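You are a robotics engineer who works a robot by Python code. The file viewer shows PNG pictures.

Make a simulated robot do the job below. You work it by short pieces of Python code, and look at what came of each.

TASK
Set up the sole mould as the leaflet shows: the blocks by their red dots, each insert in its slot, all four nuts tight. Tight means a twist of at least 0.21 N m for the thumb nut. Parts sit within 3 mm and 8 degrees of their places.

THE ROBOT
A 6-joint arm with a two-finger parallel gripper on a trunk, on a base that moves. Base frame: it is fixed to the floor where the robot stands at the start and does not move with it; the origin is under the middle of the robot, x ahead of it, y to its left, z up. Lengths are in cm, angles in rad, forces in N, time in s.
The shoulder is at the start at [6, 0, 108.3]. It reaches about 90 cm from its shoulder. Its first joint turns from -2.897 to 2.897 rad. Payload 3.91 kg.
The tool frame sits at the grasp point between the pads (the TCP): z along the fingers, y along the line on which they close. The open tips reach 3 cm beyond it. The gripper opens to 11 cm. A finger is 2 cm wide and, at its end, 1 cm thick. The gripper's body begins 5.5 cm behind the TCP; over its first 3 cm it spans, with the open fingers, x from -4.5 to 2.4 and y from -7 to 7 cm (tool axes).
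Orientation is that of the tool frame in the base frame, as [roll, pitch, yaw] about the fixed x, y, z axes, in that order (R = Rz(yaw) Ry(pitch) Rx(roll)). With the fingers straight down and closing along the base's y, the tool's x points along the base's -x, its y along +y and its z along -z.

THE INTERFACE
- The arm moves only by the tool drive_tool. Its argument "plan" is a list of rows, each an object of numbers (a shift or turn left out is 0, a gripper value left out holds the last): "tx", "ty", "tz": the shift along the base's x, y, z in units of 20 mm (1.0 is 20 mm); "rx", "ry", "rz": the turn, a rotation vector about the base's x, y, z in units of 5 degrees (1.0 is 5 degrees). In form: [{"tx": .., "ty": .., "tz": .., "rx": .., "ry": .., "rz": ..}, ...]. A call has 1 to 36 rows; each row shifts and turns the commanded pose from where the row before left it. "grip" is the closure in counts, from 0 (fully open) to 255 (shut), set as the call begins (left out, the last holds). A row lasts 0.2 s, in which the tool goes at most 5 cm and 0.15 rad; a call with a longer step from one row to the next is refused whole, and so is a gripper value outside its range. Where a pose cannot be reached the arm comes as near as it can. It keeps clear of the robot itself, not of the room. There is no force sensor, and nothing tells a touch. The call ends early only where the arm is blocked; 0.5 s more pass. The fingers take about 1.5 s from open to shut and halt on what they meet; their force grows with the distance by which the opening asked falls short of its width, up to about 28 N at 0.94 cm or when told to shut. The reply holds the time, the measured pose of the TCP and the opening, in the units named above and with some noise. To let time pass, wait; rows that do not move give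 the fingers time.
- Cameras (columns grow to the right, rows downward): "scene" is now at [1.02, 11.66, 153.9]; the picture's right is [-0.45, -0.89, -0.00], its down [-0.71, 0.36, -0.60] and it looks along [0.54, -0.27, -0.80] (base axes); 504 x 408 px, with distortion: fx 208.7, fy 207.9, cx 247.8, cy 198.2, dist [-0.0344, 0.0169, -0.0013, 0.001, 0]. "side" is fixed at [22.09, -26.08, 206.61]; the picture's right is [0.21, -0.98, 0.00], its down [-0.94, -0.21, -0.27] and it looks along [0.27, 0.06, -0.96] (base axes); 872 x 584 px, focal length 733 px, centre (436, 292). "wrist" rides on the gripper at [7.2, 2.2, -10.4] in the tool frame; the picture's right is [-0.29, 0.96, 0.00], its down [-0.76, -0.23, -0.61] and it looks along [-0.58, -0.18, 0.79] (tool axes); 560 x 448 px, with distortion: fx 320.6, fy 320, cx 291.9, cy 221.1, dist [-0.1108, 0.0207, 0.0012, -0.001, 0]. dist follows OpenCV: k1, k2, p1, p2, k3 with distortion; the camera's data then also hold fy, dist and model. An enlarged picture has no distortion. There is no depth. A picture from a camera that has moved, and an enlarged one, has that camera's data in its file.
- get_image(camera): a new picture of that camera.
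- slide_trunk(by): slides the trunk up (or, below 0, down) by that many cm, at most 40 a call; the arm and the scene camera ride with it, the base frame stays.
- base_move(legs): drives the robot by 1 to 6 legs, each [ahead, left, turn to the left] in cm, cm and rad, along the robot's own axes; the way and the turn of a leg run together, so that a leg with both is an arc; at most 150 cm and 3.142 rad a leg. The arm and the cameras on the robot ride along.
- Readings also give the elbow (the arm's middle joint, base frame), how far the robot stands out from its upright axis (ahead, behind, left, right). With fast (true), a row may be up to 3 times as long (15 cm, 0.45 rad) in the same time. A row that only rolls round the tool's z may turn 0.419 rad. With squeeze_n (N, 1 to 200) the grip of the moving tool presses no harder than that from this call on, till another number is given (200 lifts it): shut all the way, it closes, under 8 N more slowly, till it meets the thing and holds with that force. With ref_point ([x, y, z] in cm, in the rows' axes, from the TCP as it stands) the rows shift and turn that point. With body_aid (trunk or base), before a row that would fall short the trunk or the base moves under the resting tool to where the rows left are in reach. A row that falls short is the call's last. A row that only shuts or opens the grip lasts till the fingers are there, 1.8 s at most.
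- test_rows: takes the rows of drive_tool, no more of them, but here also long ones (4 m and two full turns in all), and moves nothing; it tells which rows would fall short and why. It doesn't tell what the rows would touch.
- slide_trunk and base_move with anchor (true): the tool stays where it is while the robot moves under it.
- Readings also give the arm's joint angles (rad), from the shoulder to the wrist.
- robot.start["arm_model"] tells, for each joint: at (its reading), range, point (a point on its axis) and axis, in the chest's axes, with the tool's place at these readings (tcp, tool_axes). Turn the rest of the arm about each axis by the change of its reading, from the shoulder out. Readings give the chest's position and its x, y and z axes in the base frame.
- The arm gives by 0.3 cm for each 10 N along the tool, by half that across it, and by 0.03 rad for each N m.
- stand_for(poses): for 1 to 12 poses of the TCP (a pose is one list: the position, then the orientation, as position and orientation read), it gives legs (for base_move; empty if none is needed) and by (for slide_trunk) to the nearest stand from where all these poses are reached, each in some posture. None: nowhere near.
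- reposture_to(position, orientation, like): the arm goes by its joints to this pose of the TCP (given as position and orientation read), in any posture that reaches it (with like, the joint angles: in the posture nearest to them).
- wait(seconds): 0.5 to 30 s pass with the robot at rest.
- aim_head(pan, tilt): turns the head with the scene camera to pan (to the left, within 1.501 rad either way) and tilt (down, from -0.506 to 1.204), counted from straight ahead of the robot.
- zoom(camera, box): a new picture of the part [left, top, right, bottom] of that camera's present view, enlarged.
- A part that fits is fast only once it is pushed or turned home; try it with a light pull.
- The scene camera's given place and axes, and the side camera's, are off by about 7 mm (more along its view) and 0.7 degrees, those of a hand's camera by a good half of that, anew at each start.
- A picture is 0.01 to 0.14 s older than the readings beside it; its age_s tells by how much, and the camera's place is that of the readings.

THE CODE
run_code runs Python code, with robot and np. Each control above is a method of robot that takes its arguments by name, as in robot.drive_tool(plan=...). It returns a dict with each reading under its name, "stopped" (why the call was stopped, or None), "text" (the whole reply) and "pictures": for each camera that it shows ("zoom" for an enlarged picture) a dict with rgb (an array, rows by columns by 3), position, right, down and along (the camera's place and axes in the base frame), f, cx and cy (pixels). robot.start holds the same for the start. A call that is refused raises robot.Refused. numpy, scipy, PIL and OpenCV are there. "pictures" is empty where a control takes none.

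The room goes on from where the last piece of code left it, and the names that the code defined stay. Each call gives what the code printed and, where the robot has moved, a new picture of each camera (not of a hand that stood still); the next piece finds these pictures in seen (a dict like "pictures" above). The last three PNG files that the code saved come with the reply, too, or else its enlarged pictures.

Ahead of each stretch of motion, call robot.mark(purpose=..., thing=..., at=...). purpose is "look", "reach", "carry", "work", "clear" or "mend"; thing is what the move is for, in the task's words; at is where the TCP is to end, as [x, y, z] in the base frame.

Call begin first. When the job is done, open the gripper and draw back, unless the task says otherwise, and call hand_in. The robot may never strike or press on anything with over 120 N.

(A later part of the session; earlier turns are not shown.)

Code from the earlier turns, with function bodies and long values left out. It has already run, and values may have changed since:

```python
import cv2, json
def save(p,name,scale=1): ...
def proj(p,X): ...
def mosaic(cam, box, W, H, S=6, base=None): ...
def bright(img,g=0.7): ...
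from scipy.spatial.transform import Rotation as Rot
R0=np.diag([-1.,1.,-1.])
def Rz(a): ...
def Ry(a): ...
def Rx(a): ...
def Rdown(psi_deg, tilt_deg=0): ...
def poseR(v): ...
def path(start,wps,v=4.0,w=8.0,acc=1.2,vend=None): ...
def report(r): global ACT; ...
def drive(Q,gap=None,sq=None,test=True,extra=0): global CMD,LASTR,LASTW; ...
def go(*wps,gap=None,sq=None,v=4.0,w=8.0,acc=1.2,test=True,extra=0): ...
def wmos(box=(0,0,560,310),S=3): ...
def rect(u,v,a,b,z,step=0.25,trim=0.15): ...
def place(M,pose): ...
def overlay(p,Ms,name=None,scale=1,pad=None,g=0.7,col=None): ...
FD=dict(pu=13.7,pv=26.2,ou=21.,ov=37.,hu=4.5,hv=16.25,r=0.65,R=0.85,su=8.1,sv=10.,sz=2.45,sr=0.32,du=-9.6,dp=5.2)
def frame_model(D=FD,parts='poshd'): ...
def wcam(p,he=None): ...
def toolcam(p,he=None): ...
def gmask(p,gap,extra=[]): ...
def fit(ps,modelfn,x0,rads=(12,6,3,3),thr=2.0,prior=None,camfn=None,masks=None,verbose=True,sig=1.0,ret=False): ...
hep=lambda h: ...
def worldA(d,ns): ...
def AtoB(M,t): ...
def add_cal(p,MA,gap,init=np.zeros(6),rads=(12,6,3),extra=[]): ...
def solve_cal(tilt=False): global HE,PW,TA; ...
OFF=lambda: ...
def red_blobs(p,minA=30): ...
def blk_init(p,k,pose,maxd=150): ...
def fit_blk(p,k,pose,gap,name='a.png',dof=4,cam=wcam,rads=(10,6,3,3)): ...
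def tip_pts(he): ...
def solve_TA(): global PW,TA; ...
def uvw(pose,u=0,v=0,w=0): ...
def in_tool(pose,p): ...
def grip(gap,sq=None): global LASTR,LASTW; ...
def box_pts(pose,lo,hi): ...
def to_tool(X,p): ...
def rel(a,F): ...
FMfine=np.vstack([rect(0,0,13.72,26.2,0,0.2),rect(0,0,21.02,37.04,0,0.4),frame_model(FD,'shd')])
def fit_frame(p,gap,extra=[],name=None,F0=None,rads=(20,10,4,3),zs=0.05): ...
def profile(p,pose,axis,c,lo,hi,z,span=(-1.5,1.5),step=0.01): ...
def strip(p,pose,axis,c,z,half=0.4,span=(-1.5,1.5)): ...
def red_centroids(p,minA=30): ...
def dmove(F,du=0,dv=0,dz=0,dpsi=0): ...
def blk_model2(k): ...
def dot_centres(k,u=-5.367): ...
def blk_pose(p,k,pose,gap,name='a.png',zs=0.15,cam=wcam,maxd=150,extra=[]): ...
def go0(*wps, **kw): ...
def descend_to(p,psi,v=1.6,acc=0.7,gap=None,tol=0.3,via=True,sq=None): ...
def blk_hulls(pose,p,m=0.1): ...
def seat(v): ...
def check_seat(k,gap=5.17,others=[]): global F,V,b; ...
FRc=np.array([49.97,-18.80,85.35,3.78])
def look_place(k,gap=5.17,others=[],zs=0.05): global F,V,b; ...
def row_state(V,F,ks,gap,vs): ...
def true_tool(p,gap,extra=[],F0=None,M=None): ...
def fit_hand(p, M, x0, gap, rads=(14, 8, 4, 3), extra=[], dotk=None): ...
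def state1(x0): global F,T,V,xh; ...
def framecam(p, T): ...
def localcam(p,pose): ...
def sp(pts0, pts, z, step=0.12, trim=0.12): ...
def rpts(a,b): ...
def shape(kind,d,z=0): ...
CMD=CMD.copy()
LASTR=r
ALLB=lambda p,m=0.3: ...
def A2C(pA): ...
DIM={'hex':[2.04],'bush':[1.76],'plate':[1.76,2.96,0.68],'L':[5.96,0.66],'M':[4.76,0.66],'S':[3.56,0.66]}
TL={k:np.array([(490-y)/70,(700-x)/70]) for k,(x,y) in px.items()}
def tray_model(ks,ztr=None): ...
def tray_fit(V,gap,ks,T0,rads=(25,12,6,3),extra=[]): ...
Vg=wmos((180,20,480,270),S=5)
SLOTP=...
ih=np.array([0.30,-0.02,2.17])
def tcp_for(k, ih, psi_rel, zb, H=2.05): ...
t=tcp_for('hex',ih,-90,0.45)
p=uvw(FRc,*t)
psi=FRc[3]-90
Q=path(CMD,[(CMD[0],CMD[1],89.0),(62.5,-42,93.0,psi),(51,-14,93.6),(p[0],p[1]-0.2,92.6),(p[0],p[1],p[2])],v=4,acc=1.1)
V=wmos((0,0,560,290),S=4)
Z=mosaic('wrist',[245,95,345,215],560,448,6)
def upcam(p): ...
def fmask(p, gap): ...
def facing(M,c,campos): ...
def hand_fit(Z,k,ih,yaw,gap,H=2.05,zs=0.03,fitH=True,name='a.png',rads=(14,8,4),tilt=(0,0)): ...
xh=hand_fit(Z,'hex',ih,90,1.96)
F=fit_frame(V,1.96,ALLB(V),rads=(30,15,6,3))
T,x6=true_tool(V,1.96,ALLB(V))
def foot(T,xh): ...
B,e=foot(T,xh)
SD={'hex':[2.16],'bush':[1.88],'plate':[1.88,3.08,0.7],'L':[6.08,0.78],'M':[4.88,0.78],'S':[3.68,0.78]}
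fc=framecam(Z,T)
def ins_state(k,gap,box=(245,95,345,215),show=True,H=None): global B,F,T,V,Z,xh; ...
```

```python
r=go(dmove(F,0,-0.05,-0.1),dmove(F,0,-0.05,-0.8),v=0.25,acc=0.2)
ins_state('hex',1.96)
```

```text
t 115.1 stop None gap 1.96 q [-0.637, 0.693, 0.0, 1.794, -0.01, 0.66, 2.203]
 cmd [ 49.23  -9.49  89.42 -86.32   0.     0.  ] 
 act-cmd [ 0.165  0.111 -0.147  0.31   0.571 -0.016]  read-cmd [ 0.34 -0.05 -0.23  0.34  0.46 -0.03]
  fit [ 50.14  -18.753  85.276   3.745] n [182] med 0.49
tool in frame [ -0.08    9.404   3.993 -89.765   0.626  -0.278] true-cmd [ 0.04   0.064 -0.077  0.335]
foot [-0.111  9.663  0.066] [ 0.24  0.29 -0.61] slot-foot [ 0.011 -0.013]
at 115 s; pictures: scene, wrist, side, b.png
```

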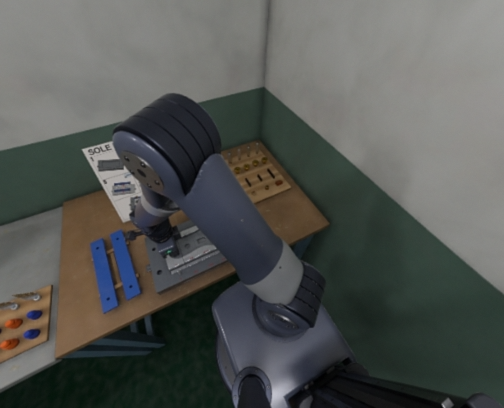

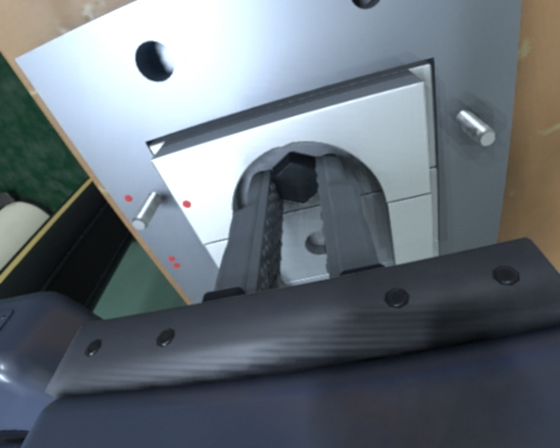

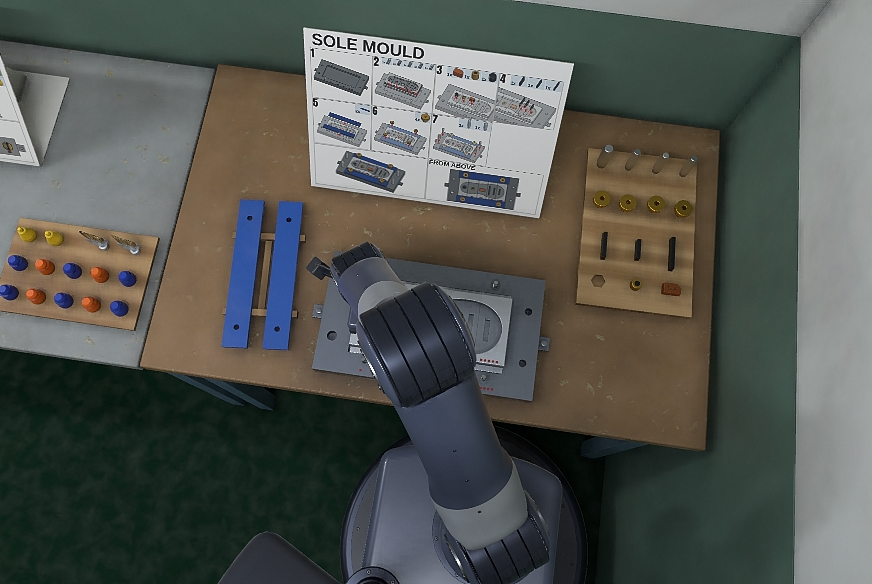

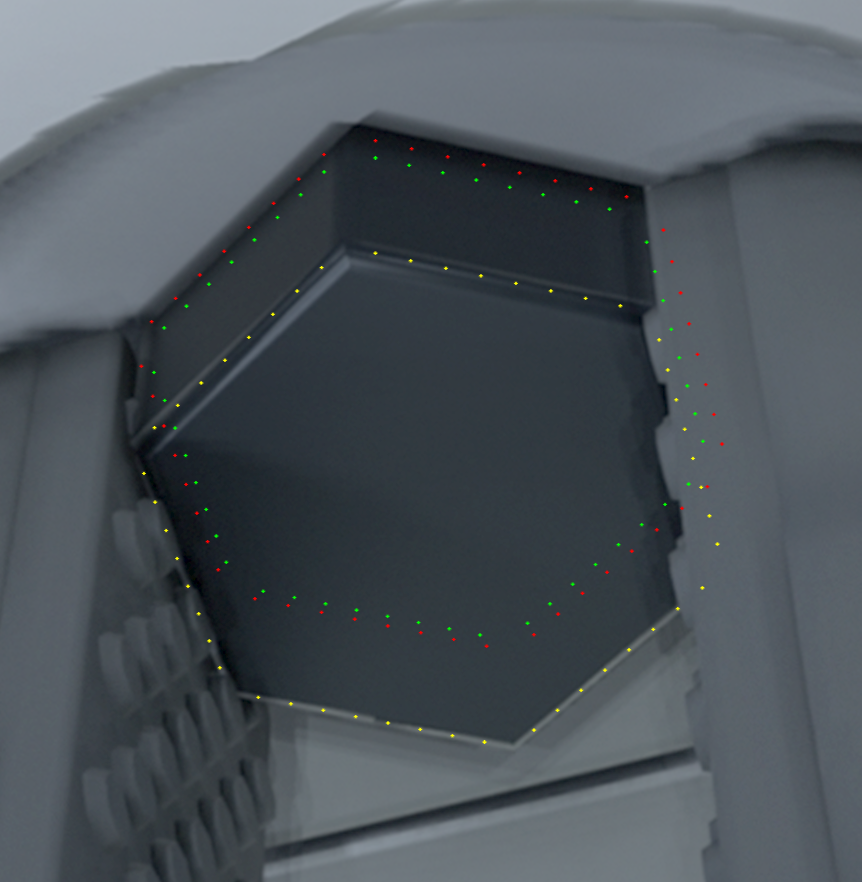

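```python
robot.mark(purpose='work',thing='press the hexagon insert home',at=[49.2,-9.5,89.3])
Z0=Z
r=go(dmove(F,0,0,-0.38),v=0.2,acc=0.2)
ins_state('hex',1.96)
xh2=hand_fit(Z,'hex',R0@xh[:3],90,1.96,H=0.9,zs=0.01,name=None,rads=(5,3)); xh1=hand_fit(Z0,'hex',R0@xh[:3],90,1.96,H=0.9,zs=0.01,name=None,rads=(5,3))
```

```text
t 115.7 stop None gap 1.96 q [-0.637, 0.695, 0.0, 1.794, -0.01, 0.658, 2.203]
 cmd [ 49.23  -9.49  89.04 -86.32   0.     0.  ] 
 act-cmd [0.166 0.105 0.231 0.299 0.5   0.061]  read-cmd [ 0.34 -0.05  0.14  0.34  0.46  0.09]
  fit [ 50.153 -18.752  85.346   3.742] n [183] med 0.52
tool in frame [ -0.084   9.4     3.919 -89.765   0.567  -0.243] true-cmd [0.036 0.06  0.229 0.335]
foot [-0.113  9.663 -0.007] [ 0.24  0.26 -0.55] slot-foot [ 0.013 -0.013]
  fit [-0.309 -0.008 -2.175 90.024  0.973  0.019  0.028] n [39] med 0.34
  fit [-0.307 -0.01  -2.175 90.02   0.856 -0.001  0.044] n [42] med 0.58
at 116 s; pictures: scene, wrist, side, b.png
```

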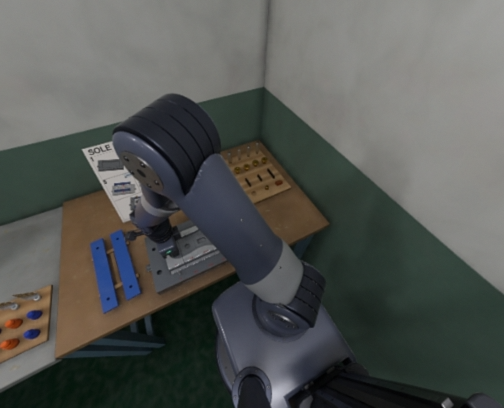

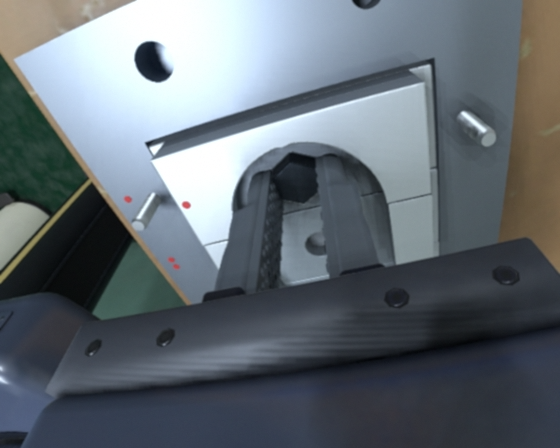

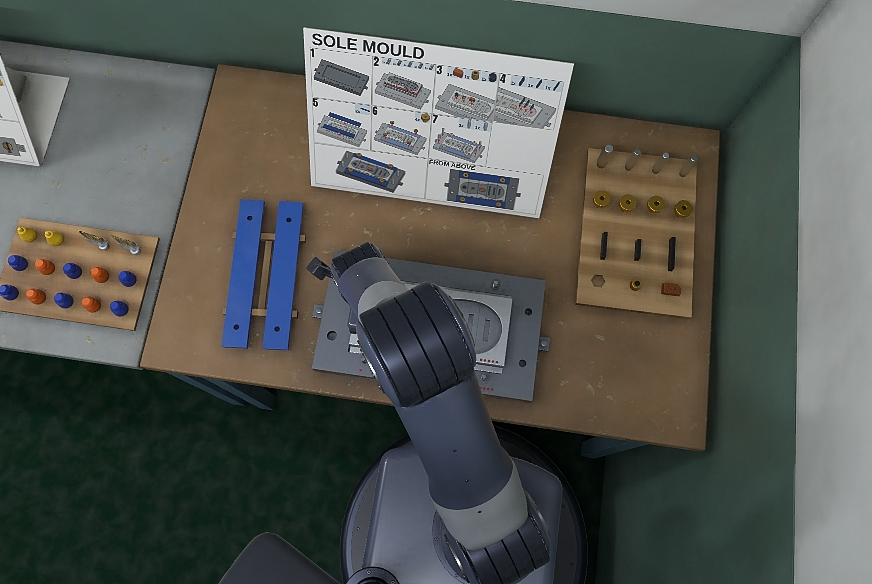

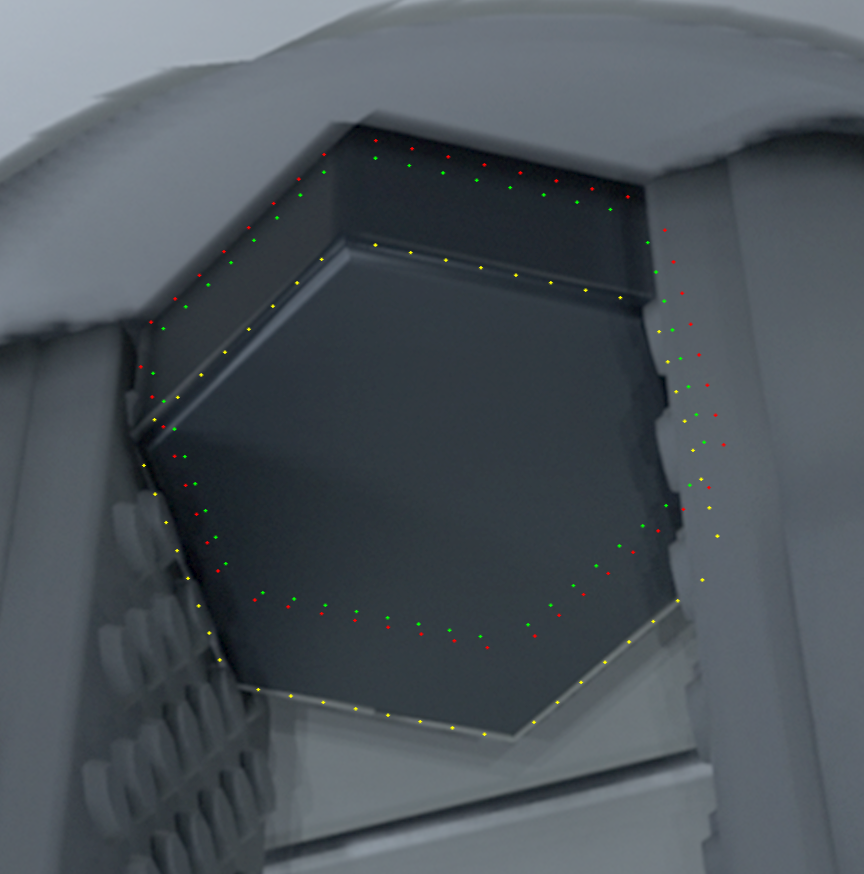

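```python
robot.mark(purpose='work',thing='light pull on the hexagon insert',at=[49.2,-9.5,89.6])
r=go(dmove(F,0,0,0.6),v=0.25,acc=0.2)
ins_state('hex',1.96)
```

```text
t 116.8 stop None gap 1.96 q [-0.637, 0.688, 0.0, 1.794, -0.01, 0.665, 2.203]
 cmd [ 49.23  -9.49  89.64 -86.32   0.     0.  ] 
 act-cmd [ 0.2    0.18  -0.26   0.293  0.515 -0.136]  read-cmd [ 0.31 -0.09 -0.22  0.34  0.46 -0.03]
  fit [ 50.148 -18.674  85.328   3.725] n [182] med 0.4
tool in frame [ -0.081   9.397   4.053 -89.771   0.626  -0.283] true-cmd [ 0.039  0.057 -0.237  0.329]
foot [-0.113  9.656  0.126] [ 0.23  0.3  -0.61] slot-foot [ 0.013 -0.006]
at 117 s; pictures: scene, wrist, side, b.png
```

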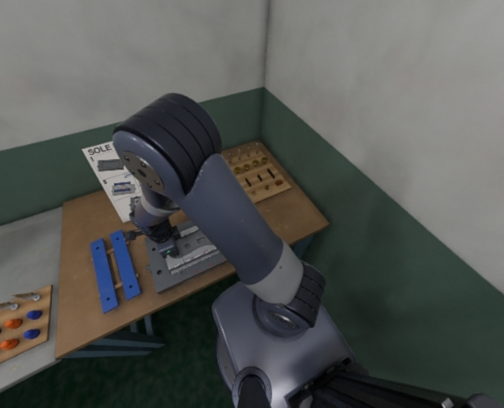

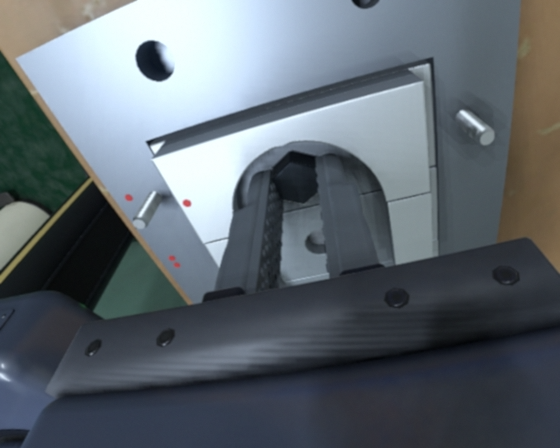

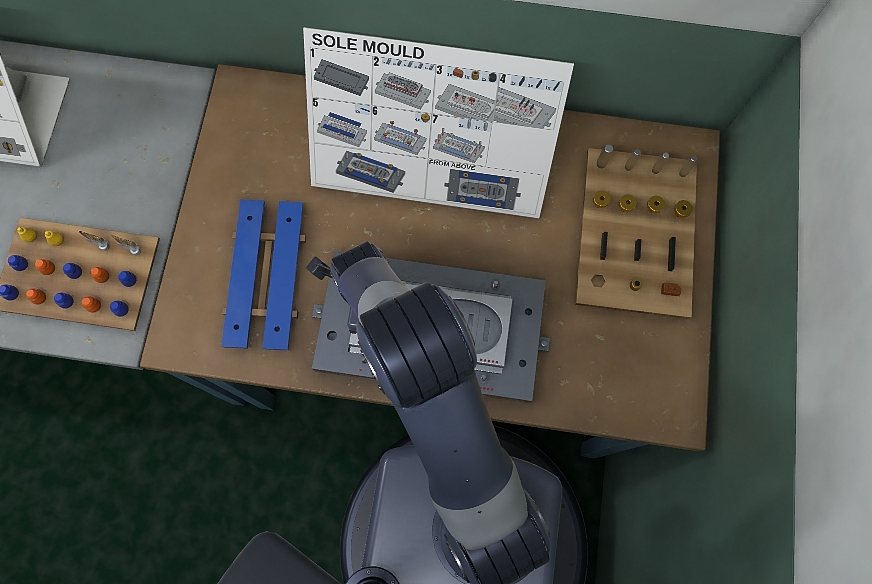

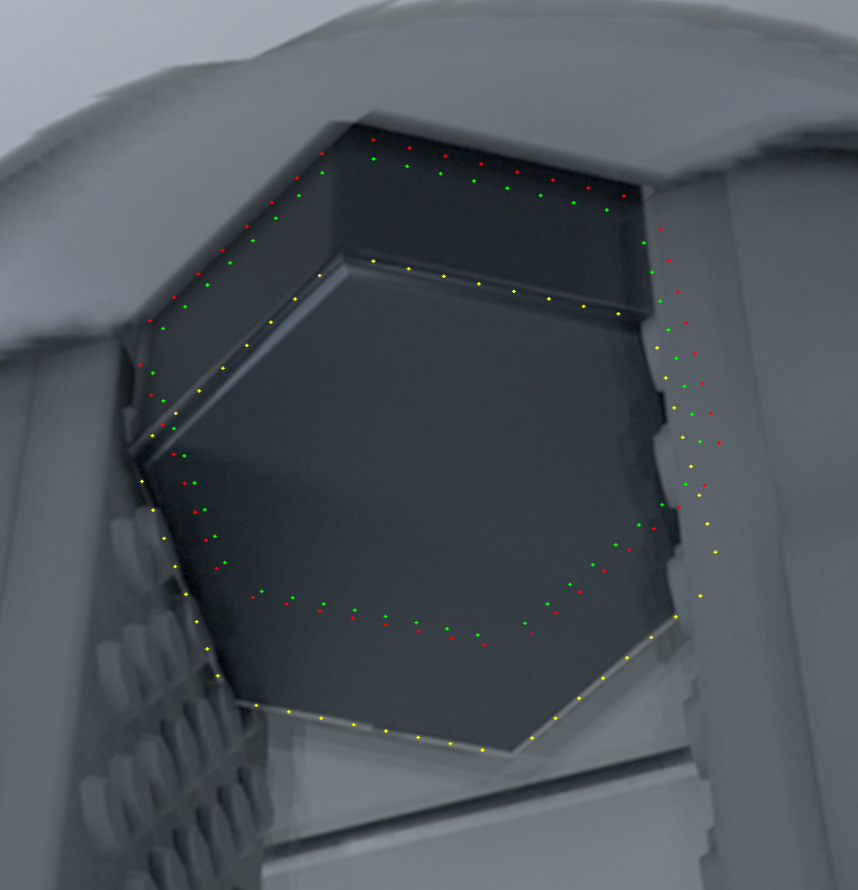

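```python
robot.mark(purpose='carry',thing='hexagon insert',at=[49.2,-9.5,89.3])
r=go(dmove(F,0,0,-0.3),v=0.2,acc=0.2)
robot.mark(purpose='clear',thing='hexagon insert',at=[49.2,-9.5,92.5])
r=grip(2.5)
ins_state('hex',2.5)
fc=framecam(Z,T)
xs=fit(fc,lambda x:place(shape('hex',DIM['hex']),[x[0],x[1],x[2]-0.02,x[3]]),[B[0],B[1],B[2]+1.75,0.2],rads=(14,8,4),masks=[fmask(Z,2.5)],thr=0.8,sig=1.5,prior=lambda x:[(x[1]-9.665)/0.003,(x[3]-0.2)/0.3])
```

```text
t 117.7 stop None gap 1.96 q [-0.637, 0.693, 0.0, 1.794, -0.009, 0.66, 2.203]
 cmd [ 49.23  -9.49  89.34 -86.32   0.     0.  ] 
 act-cmd [ 0.128  0.071 -0.072  0.314  0.507 -0.104]  read-cmd [ 0.21  0.04 -0.13  0.34  0.46 -0.03]
t 118.3 stop None gap 2.46 q [-0.637, 0.695, 0.0, 1.794, -0.01, 0.66, 2.211]
 cmd [ 49.23  -9.49  89.34 -86.32   0.     0.  ] 
 act-cmd [ 0.255  0.175 -0.256 -0.083  0.551 -0.12 ]  read-cmd [ 0.27 -0.   -0.23 -0.23  0.63 -0.21]
  fit [ 50.088 -18.721  85.462   3.85 ] n [115] med 0.23
tool in frame [ -0.015   9.435   3.635 -90.272   0.67    0.116] true-cmd [ 0.105  0.095 -0.355 -0.172]
foot [-0.017  9.691 -0.292] [-0.26 -0.1  -0.65] slot-foot [-0.083 -0.041]
  fit [-0.022  9.665  1.433  0.089] n [43] med 0.65
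at 118 s; pictures: scene, wrist, side, b.png
```

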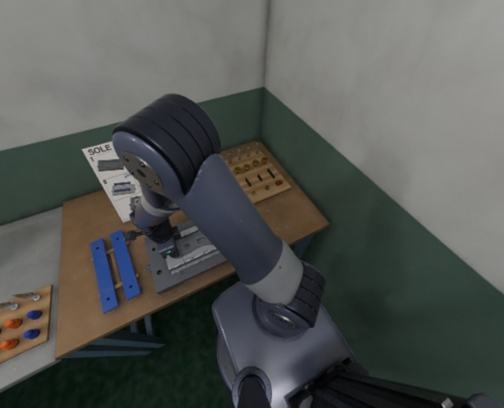

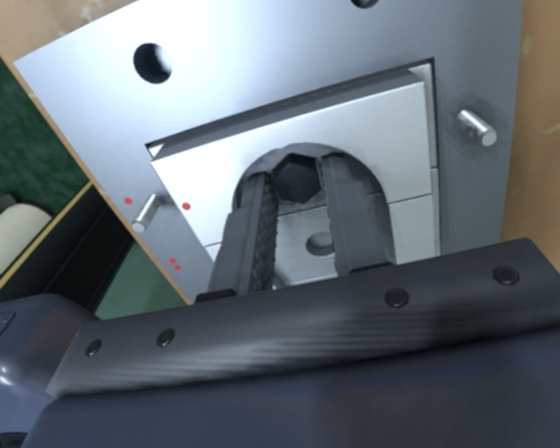

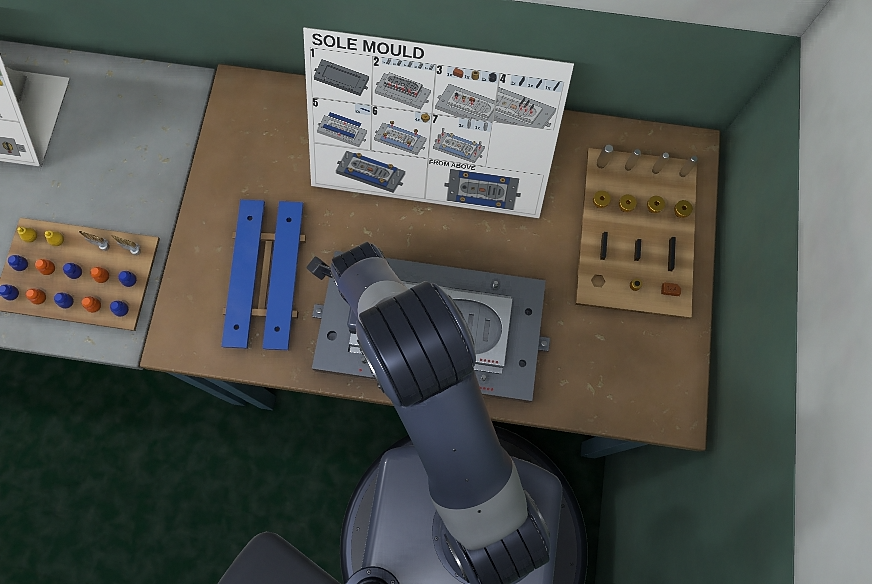

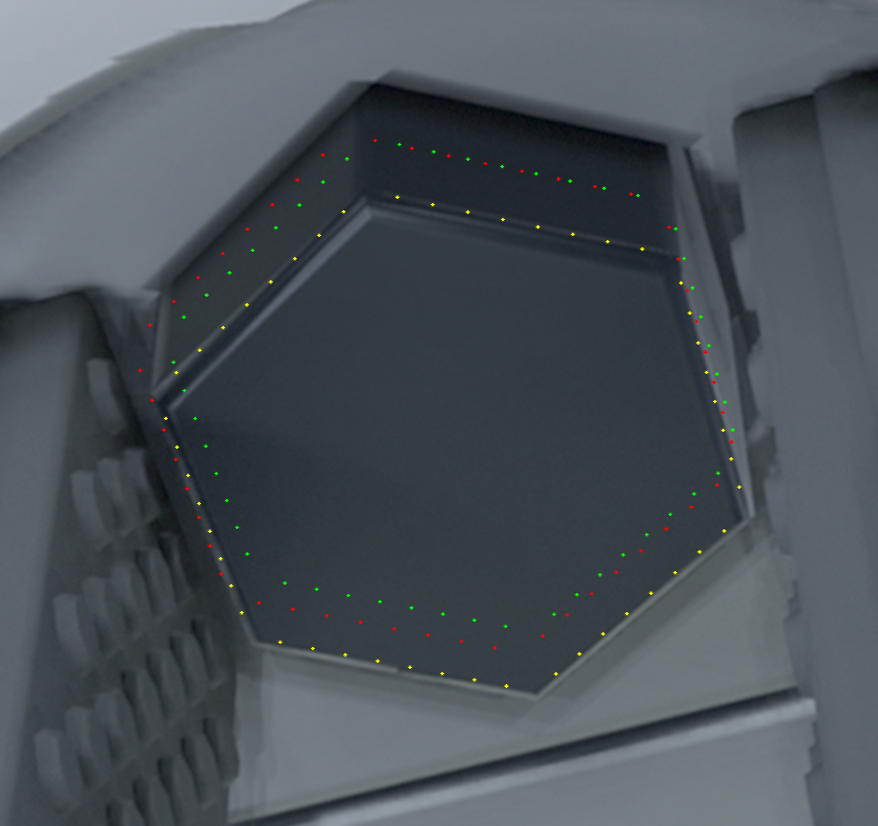

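```python
FMcoarse=np.vstack([rect(0,0,21.02,37.04,0,0.5),frame_model(FD,'shd')])
def locate(V,gap,extra=[],name=None):
    # true tool pose in the frame's axes, started from the commanded pose
    T0=np.array([*rel(CMD,FRc),CMD[4],CMD[5]])+TOFF
    if '_f' not in V: V['_f']=V['rgb'].astype(np.float32)
    mk=gmask(V,gap,ALLB(V)+extra); cf=lambda p,x:framecam(p,x)
    pr=lambda x:(x-T0)/np.array([0.15,0.15,0.15,0.3,0.3,0.3])
    x=fit(V,lambda x:FMcoarse,T0,rads=(18,10,5),camfn=cf,masks=[mk],prior=pr,thr=1.5,verbose=False)
    x=fit(V,lambda x:FMfine,x,rads=(4,3),camfn=cf,masks=[mk],prior=pr,thr=1.2)
    if name: overlay(framecam(V,x),[FMfine],name,0.7)
    return x
TOFF=np.array([0.04,0.04,-0.12,0.1,0.2,-0.2])
T=locate(V,2.5); print(T.round(3))
fc=framecam(Z,T)
xs=fit(fc,lambda x:place(shape('hex',DIM['hex']),[x[0],x[1],x[2]-0.02,x[3]]),[-0.11,9.66,1.75,0.2],rads=(14,8,4),masks=[fmask(Z,2.5)],thr=0.8,sig=1.5,prior=lambda x:[(x[1]-9.665)/0.003,(x[3]-0.2)/0.3])
TWc=np.array([68.20,-51.95,84.6,4.55])   # tray in command coordinates
def tray_item(k,T_=None):
    T_=TWc if T_ is None else T_
    return np.array([*uvw(T_,*TL[k][:2]),T_[3]+TL[k][2]])
h=tray_item('bush')
robot.mark(purpose='reach',thing='brass bush insert',at=[64.8,-52.4,87.0])
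r=go((CMD[0],CMD[1],91.6),(51,-14,93.0),(63,-47,92.0),(h[0],h[1]+0.2,90.2),(h[0],h[1],89.2,h[3]-90))
V=wmos((180,0,480,270),S=5); TW=tray_fit(V,2.46,['bush','plate','M','S','L'],TWc+np.array([*(ACT-CMD)[:3],0]))
overlay(wcam(V),[place(tray_model(['bush','plate','M','S','L'],-1.26),TW)],'a.png',0.8)
hp=tray_item('bush',TW); print('in tool',in_tool([*hp[:3],hp[3]-90],V))
```

```text
fit [ -0.072   9.404   3.862 -90.262   0.635  -0.33 ] n [180] med 0.16
[ -0.072   9.404   3.862 -90.262   0.635  -0.33 ]
  fit [-0.091  9.665  1.704  0.218] n [40] med 0.51
t 122.5 stop None gap 2.46 q [0.433, 0.869, 0.0, 1.429, -0.005, 0.841, 1.122]
 cmd [ 64.8  -52.25  89.2  -85.45   0.     0.  ] 
 act-cmd [ 0.262  0.093 -0.183 -0.142  0.156 -0.2  ]  read-cmd [ 0.31 -0.1  -0.35 -0.24  0.11 -0.21]
  fit [ 68.353 -51.766  84.435   4.8  ] n [253] med 0.42
in tool (array([ 0.097, -0.085,  4.582]), np.float64(0.392))
at 122 s; pictures: scene, wrist, side, a.png
```

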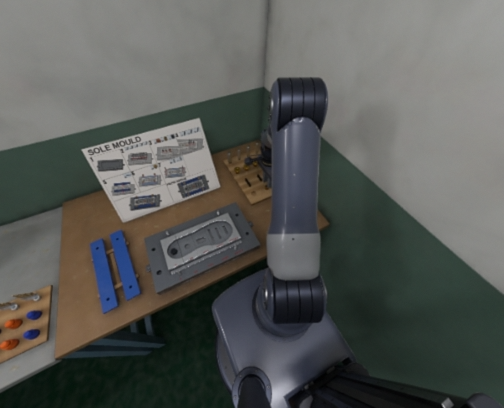

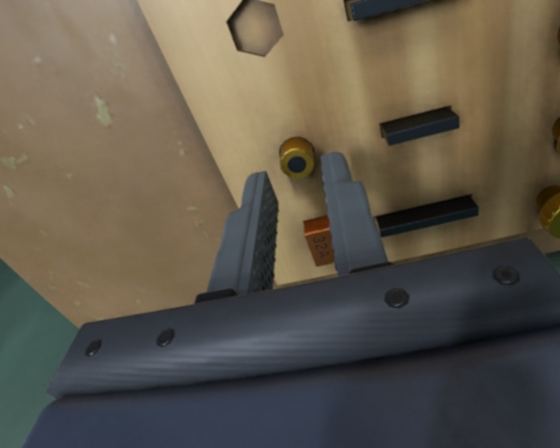

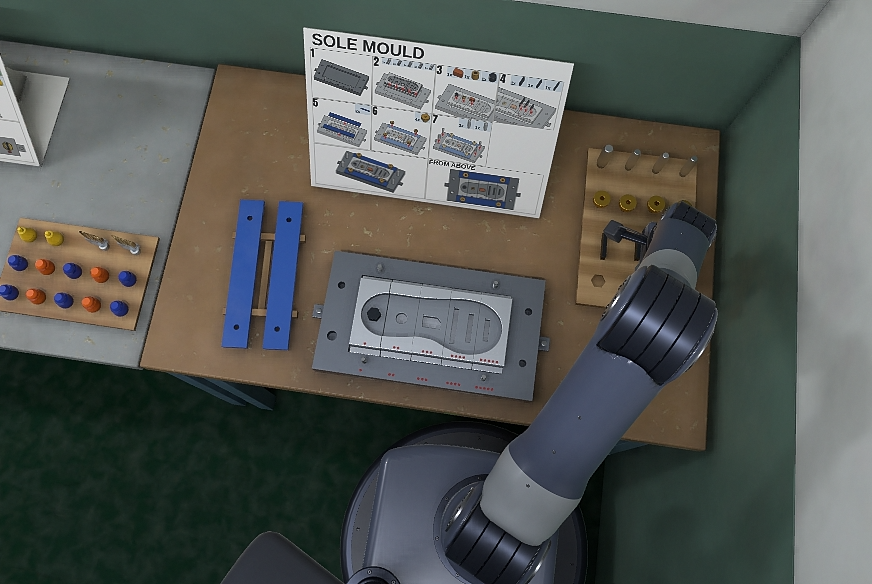

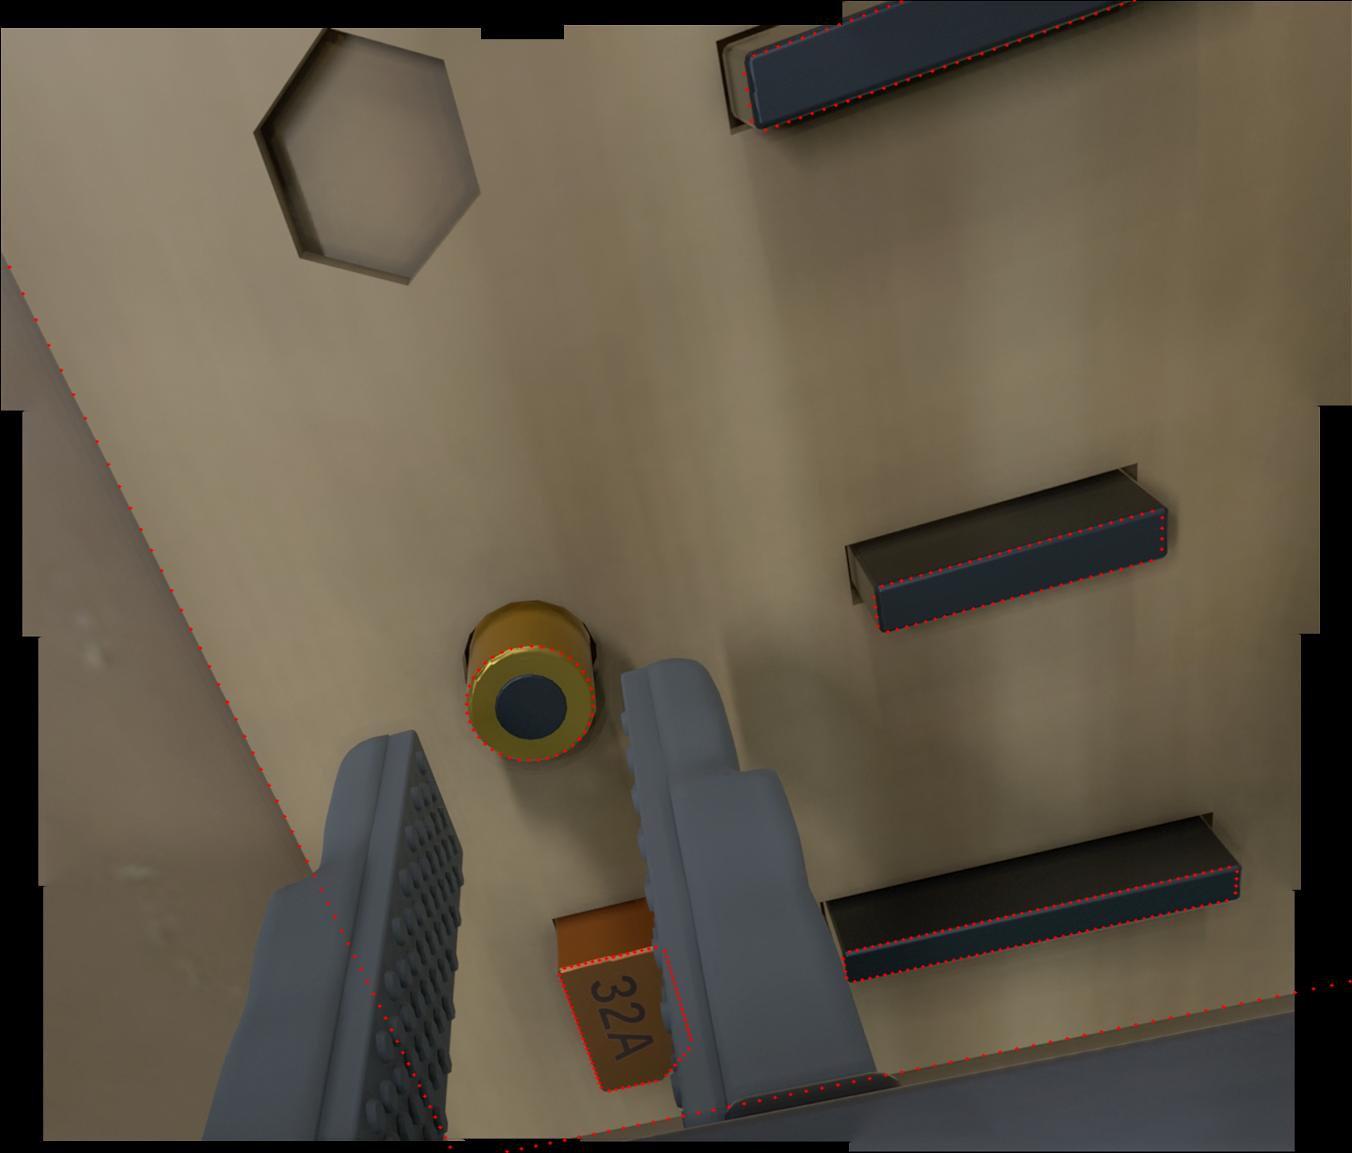

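```python
def pick_insert(k,psi_rel,ks,zt=2.42,gap=None):
    global TW,V,Vg,ih
    hp=tray_item(k,TW)
    descend_to(uvw(hp,0,0,zt),hp[3]+psi_rel,v=0.9,acc=0.45,gap=gap)
    V=wmos((180,0,480,270),S=4); TW=tray_fit(V,LASTR['finger_gap'],ks,TW)
    hp=tray_item(k,TW); a=in_tool([*hp[:3],hp[3]+psi_rel],V); print('before grip',a)
    assert abs(a[0][1])<0.2 and abs(a[0][0])<0.3 and abs(a[0][2]-zt)<0.25
    r=grip(0)
    Vg=wmos((180,0,480,270),S=4); TW=tray_fit(Vg,r['finger_gap'],[j for j in ks if j!=k],TW)
    hp=tray_item(k,TW); c=in_tool([*hp[:3],hp[3]+psi_rel],Vg); print('after grip',c)
    ih=np.array([(a[0][0]+c[0][0])/2,-0.01,(a[0][2]+c[0][2])/2]); return r
def carry_insert(k,psi_rel,zb=0.45,dv=-0.04,du=-0.04):
    t=tcp_for(k,ih,psi_rel,zb+0.12,1.76); p=uvw(FRc,*(t+[du,dv,0])); psi=FRc[3]+psi_rel-0.1
    d=p[:2]-CMD[:2]; e=d/np.linalg.norm(d)
    Q=path(CMD,[(CMD[0],CMD[1],CMD[2]+2.0),(*(CMD[:2]+4*e),92.8,psi),(*(p[:2]-4*e),93.4),(*(p[:2]-0.15*e),92.4),tuple(p)],v=4,acc=1.1); print(len(Q))
    return drive(Q)
r=pick_insert('bush',-90,['bush','plate','M','S','L'])
assert 1.55<r['finger_gap']<1.9
robot.mark(purpose='carry',thing='brass bush insert',at=[49.6,-13.8,89.5])
r=carry_insert('bush',-90)
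def hover_state(k,yaw,gap,box=(245,95,345,215),refit=True):
    global V,Z,T,xh,B,F
    V=wmos((0,0,560,290),S=3.2); Z=mosaic('wrist',list(box),560,448,6)
    if refit: xh=hand_fit(Z,k,ih,yaw,gap,H=1.76)
    T=locate(V,gap); F=FRc
    print('true-cmd',(T-np.array([*rel(CMD,FRc),CMD[4],CMD[5]])).round(3))
    B,e=foot(T,xh); print('foot',B.round(3),e.round(2),'slot-foot',(SLOTP[k]-B[:2]).round(3))
    fc=framecam(Z,T)
    overlay(fc,[place(shape(k,SD[k]),[*SLOTP[k],0.97,0]),place(shape(k,DIM[k]),[B[0],B[1],1.0,e[0]]),place(shape(k,DIM[k]),[*(T[:3]+poseR(T)@R0@xh[:3]),e[0]])],'b.png',2,pad=70,g=0.6)
hover_state('bush',90,r['finger_gap'])
```

```text
t 123.8 stop None gap 2.46 q [0.429, 0.911, 0.0, 1.435, -0.007, 0.796, 1.117]
 cmd [ 64.7  -52.17  87.04 -85.06   0.     0.  ] 
 act-cmd [ 0.259  0.066 -0.241 -0.049  0.089 -0.152]  read-cmd [ 0.25 -0.16 -0.36 -0.12  0.23 -0.21]
  fit [ 68.357 -51.926  84.349   4.782] n [172] med 0.29
before grip (array([-0.128,  0.002,  2.448]), np.float64(-0.111))
t 124.6 stop None gap 1.67 q [0.431, 0.909, 0.0, 1.436, -0.007, 0.798, 1.115]
 cmd [ 64.7  -52.17  87.04 -85.06   0.     0.  ] 
 act-cmd [ 0.201  0.017 -0.211 -0.05   0.076 -0.194]  read-cmd [ 0.2  -0.21 -0.32 -0.12  0.23 -0.32]
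  fit [ 68.353 -51.935  84.371   4.762] n [138] med 0.19
after grip (array([-0.093,  0.061,  2.456]), np.float64(-0.13))
17
t 128.9 stop None gap 1.67 q [-0.539, 0.604, 0.0, 1.874, -0.005, 0.667, 2.103]
 cmd [ 49.58 -13.74  91.13 -86.32   0.     0.  ] 
 act-cmd [-0.017  0.136 -0.001  0.148  0.203 -0.154]  read-cmd [ 0.29 -0.16 -0.04  0.17  0.34 -0.26]
  fit [ 0.125  0.003 -2.454 90.     1.765  0.041  0.022] n [38] med 0.81
  fit [ -0.126   5.045   5.828 -89.871   0.381  -0.462] n [204] med 0.18
true-cmd [-0.066 -0.026  0.046  0.229  0.381 -0.462]
foot [-0.158  4.892  1.61 ] [ 0.13  0.5  -0.36] slot-foot [0.128 0.108]
at 129 s; pictures: scene, wrist, side, a.png, b.png
```

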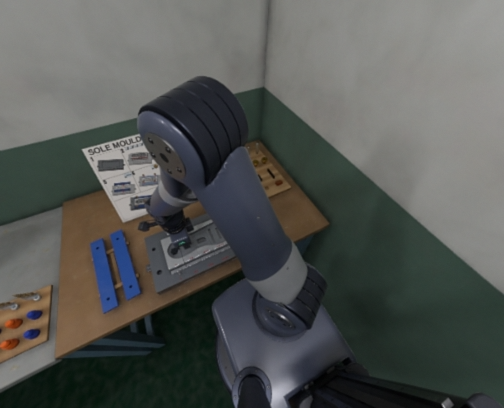

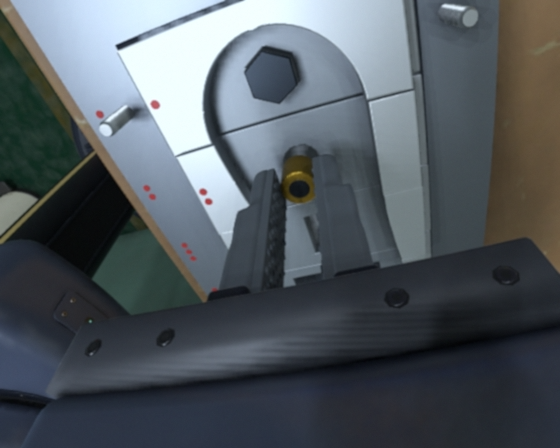

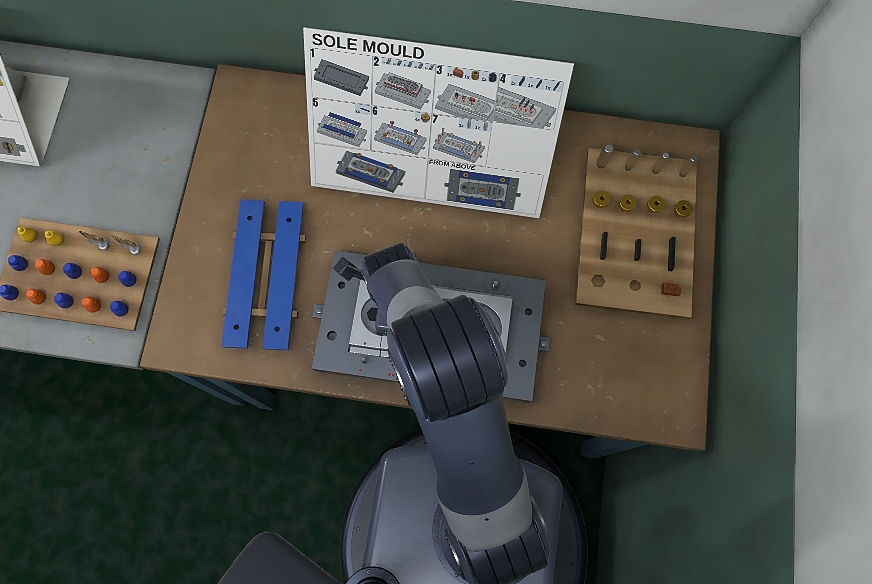

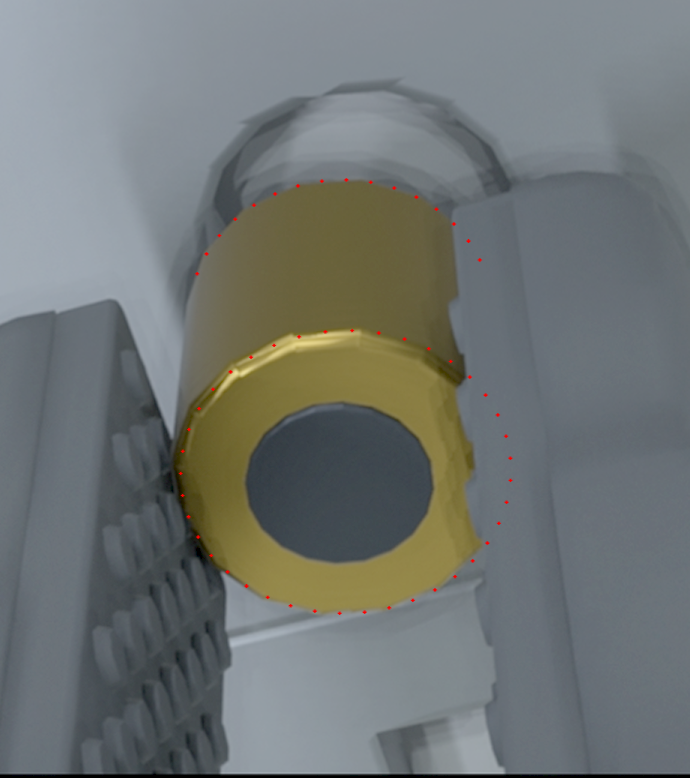

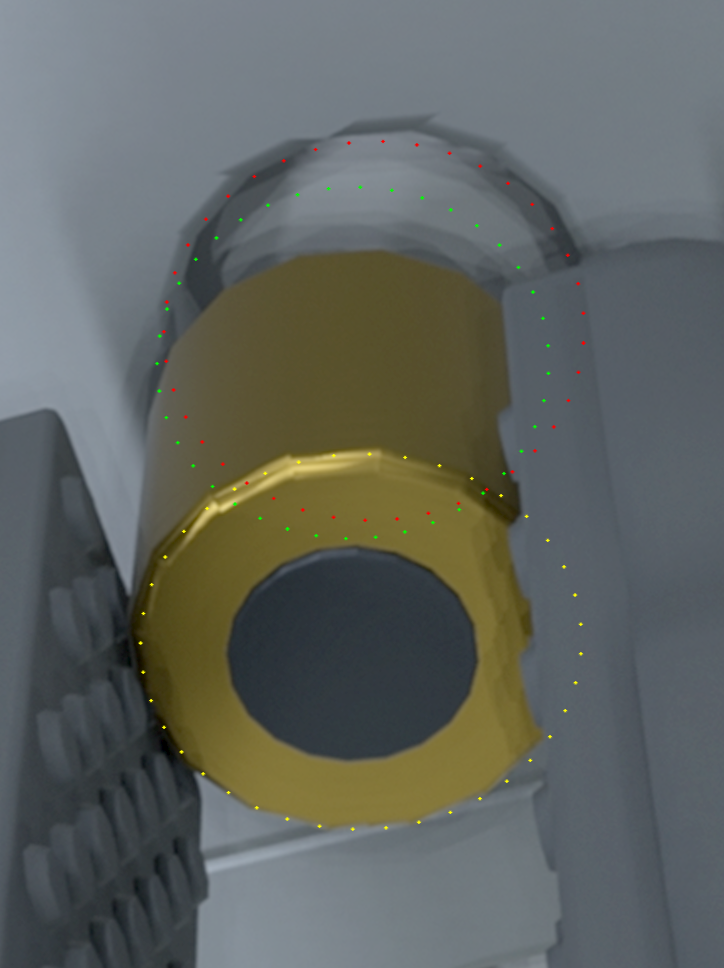

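```python
xh[1]=-0.015
r=go(dmove(F,0.12,0.09,-0.45),v=0.25,acc=0.2)
hover_state('bush',90,1.67,refit=False)
```

```text
t 130.1 stop None gap 1.67 q [-0.541, 0.621, 0.0, 1.871, -0.005, 0.653, 2.105]
 cmd [ 49.69 -13.65  90.68 -86.32   0.     0.  ] 
 act-cmd [ 0.077  0.015 -0.1    0.17   0.275 -0.185]  read-cmd [ 0.02 -0.06 -0.14  0.17  0.34 -0.26]
  fit [ -0.046   5.122   5.273 -89.885   0.385  -0.318] n [170] med 0.1
true-cmd [-0.106 -0.039 -0.059  0.215  0.385 -0.318]
foot [-0.085  4.969  1.055] [ 0.11  0.36 -0.36] slot-foot [0.055 0.031]
at 130 s; pictures: scene, wrist, side, b.png
```

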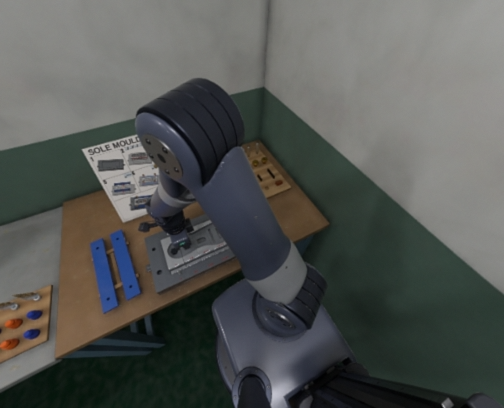

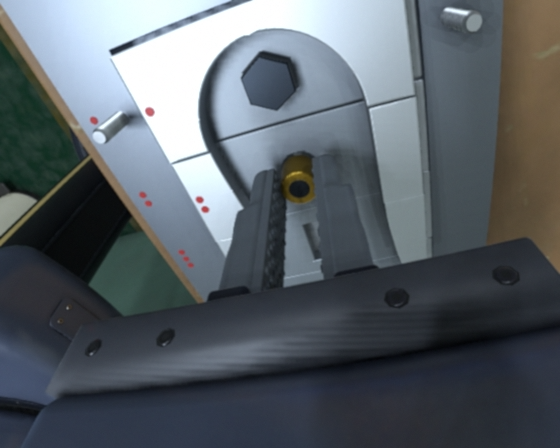

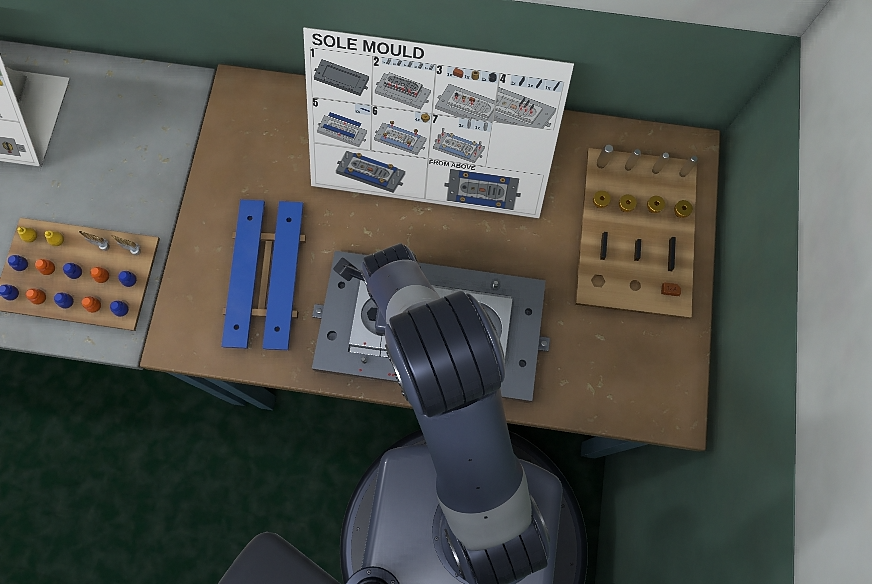

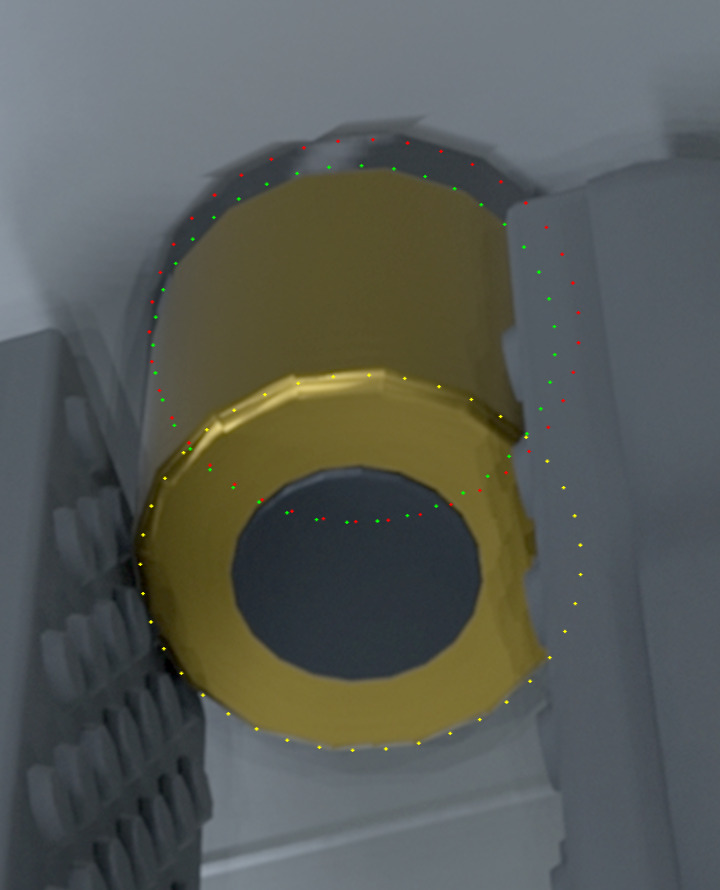

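```python
def shift_then(du,dv,dz,dpsi=0,v=0.25,up=0.0):
    Q1=path(CMD,[dmove(FRc,du,dv,up,dpsi)],v=0.06,w=0.3,acc=0.2); Q2=path(Q1[-1],[dmove(FRc,du,dv,dz,dpsi)],v=v,acc=0.2)
    return drive(np.vstack([Q1,Q2[1:]]))
r=shift_then(0.055,0.04,-0.4,up=0.02)
hover_state('bush',90,1.67,refit=False)
```

```text
t 131.2 stop None gap 1.67 q [-0.539, 0.632, 0.0, 1.866, -0.003, 0.648, 2.101]
 cmd [ 49.74 -13.6   90.28 -86.32   0.     0.  ] 
 act-cmd [ 0.186  0.111  0.002  0.214  0.163 -0.094]  read-cmd [ 0.12 -0.11 -0.03  0.17  0.34 -0.15]
  fit [  0.131   5.17    5.005 -89.863   0.393  -0.445] n [204] med 0.18
true-cmd [ 0.016 -0.03   0.073  0.237  0.393 -0.445]
foot [0.082 5.017 0.788] [ 0.13  0.49 -0.37] slot-foot [-0.112 -0.017]
at 131 s; pictures: scene, wrist, side, b.png
```

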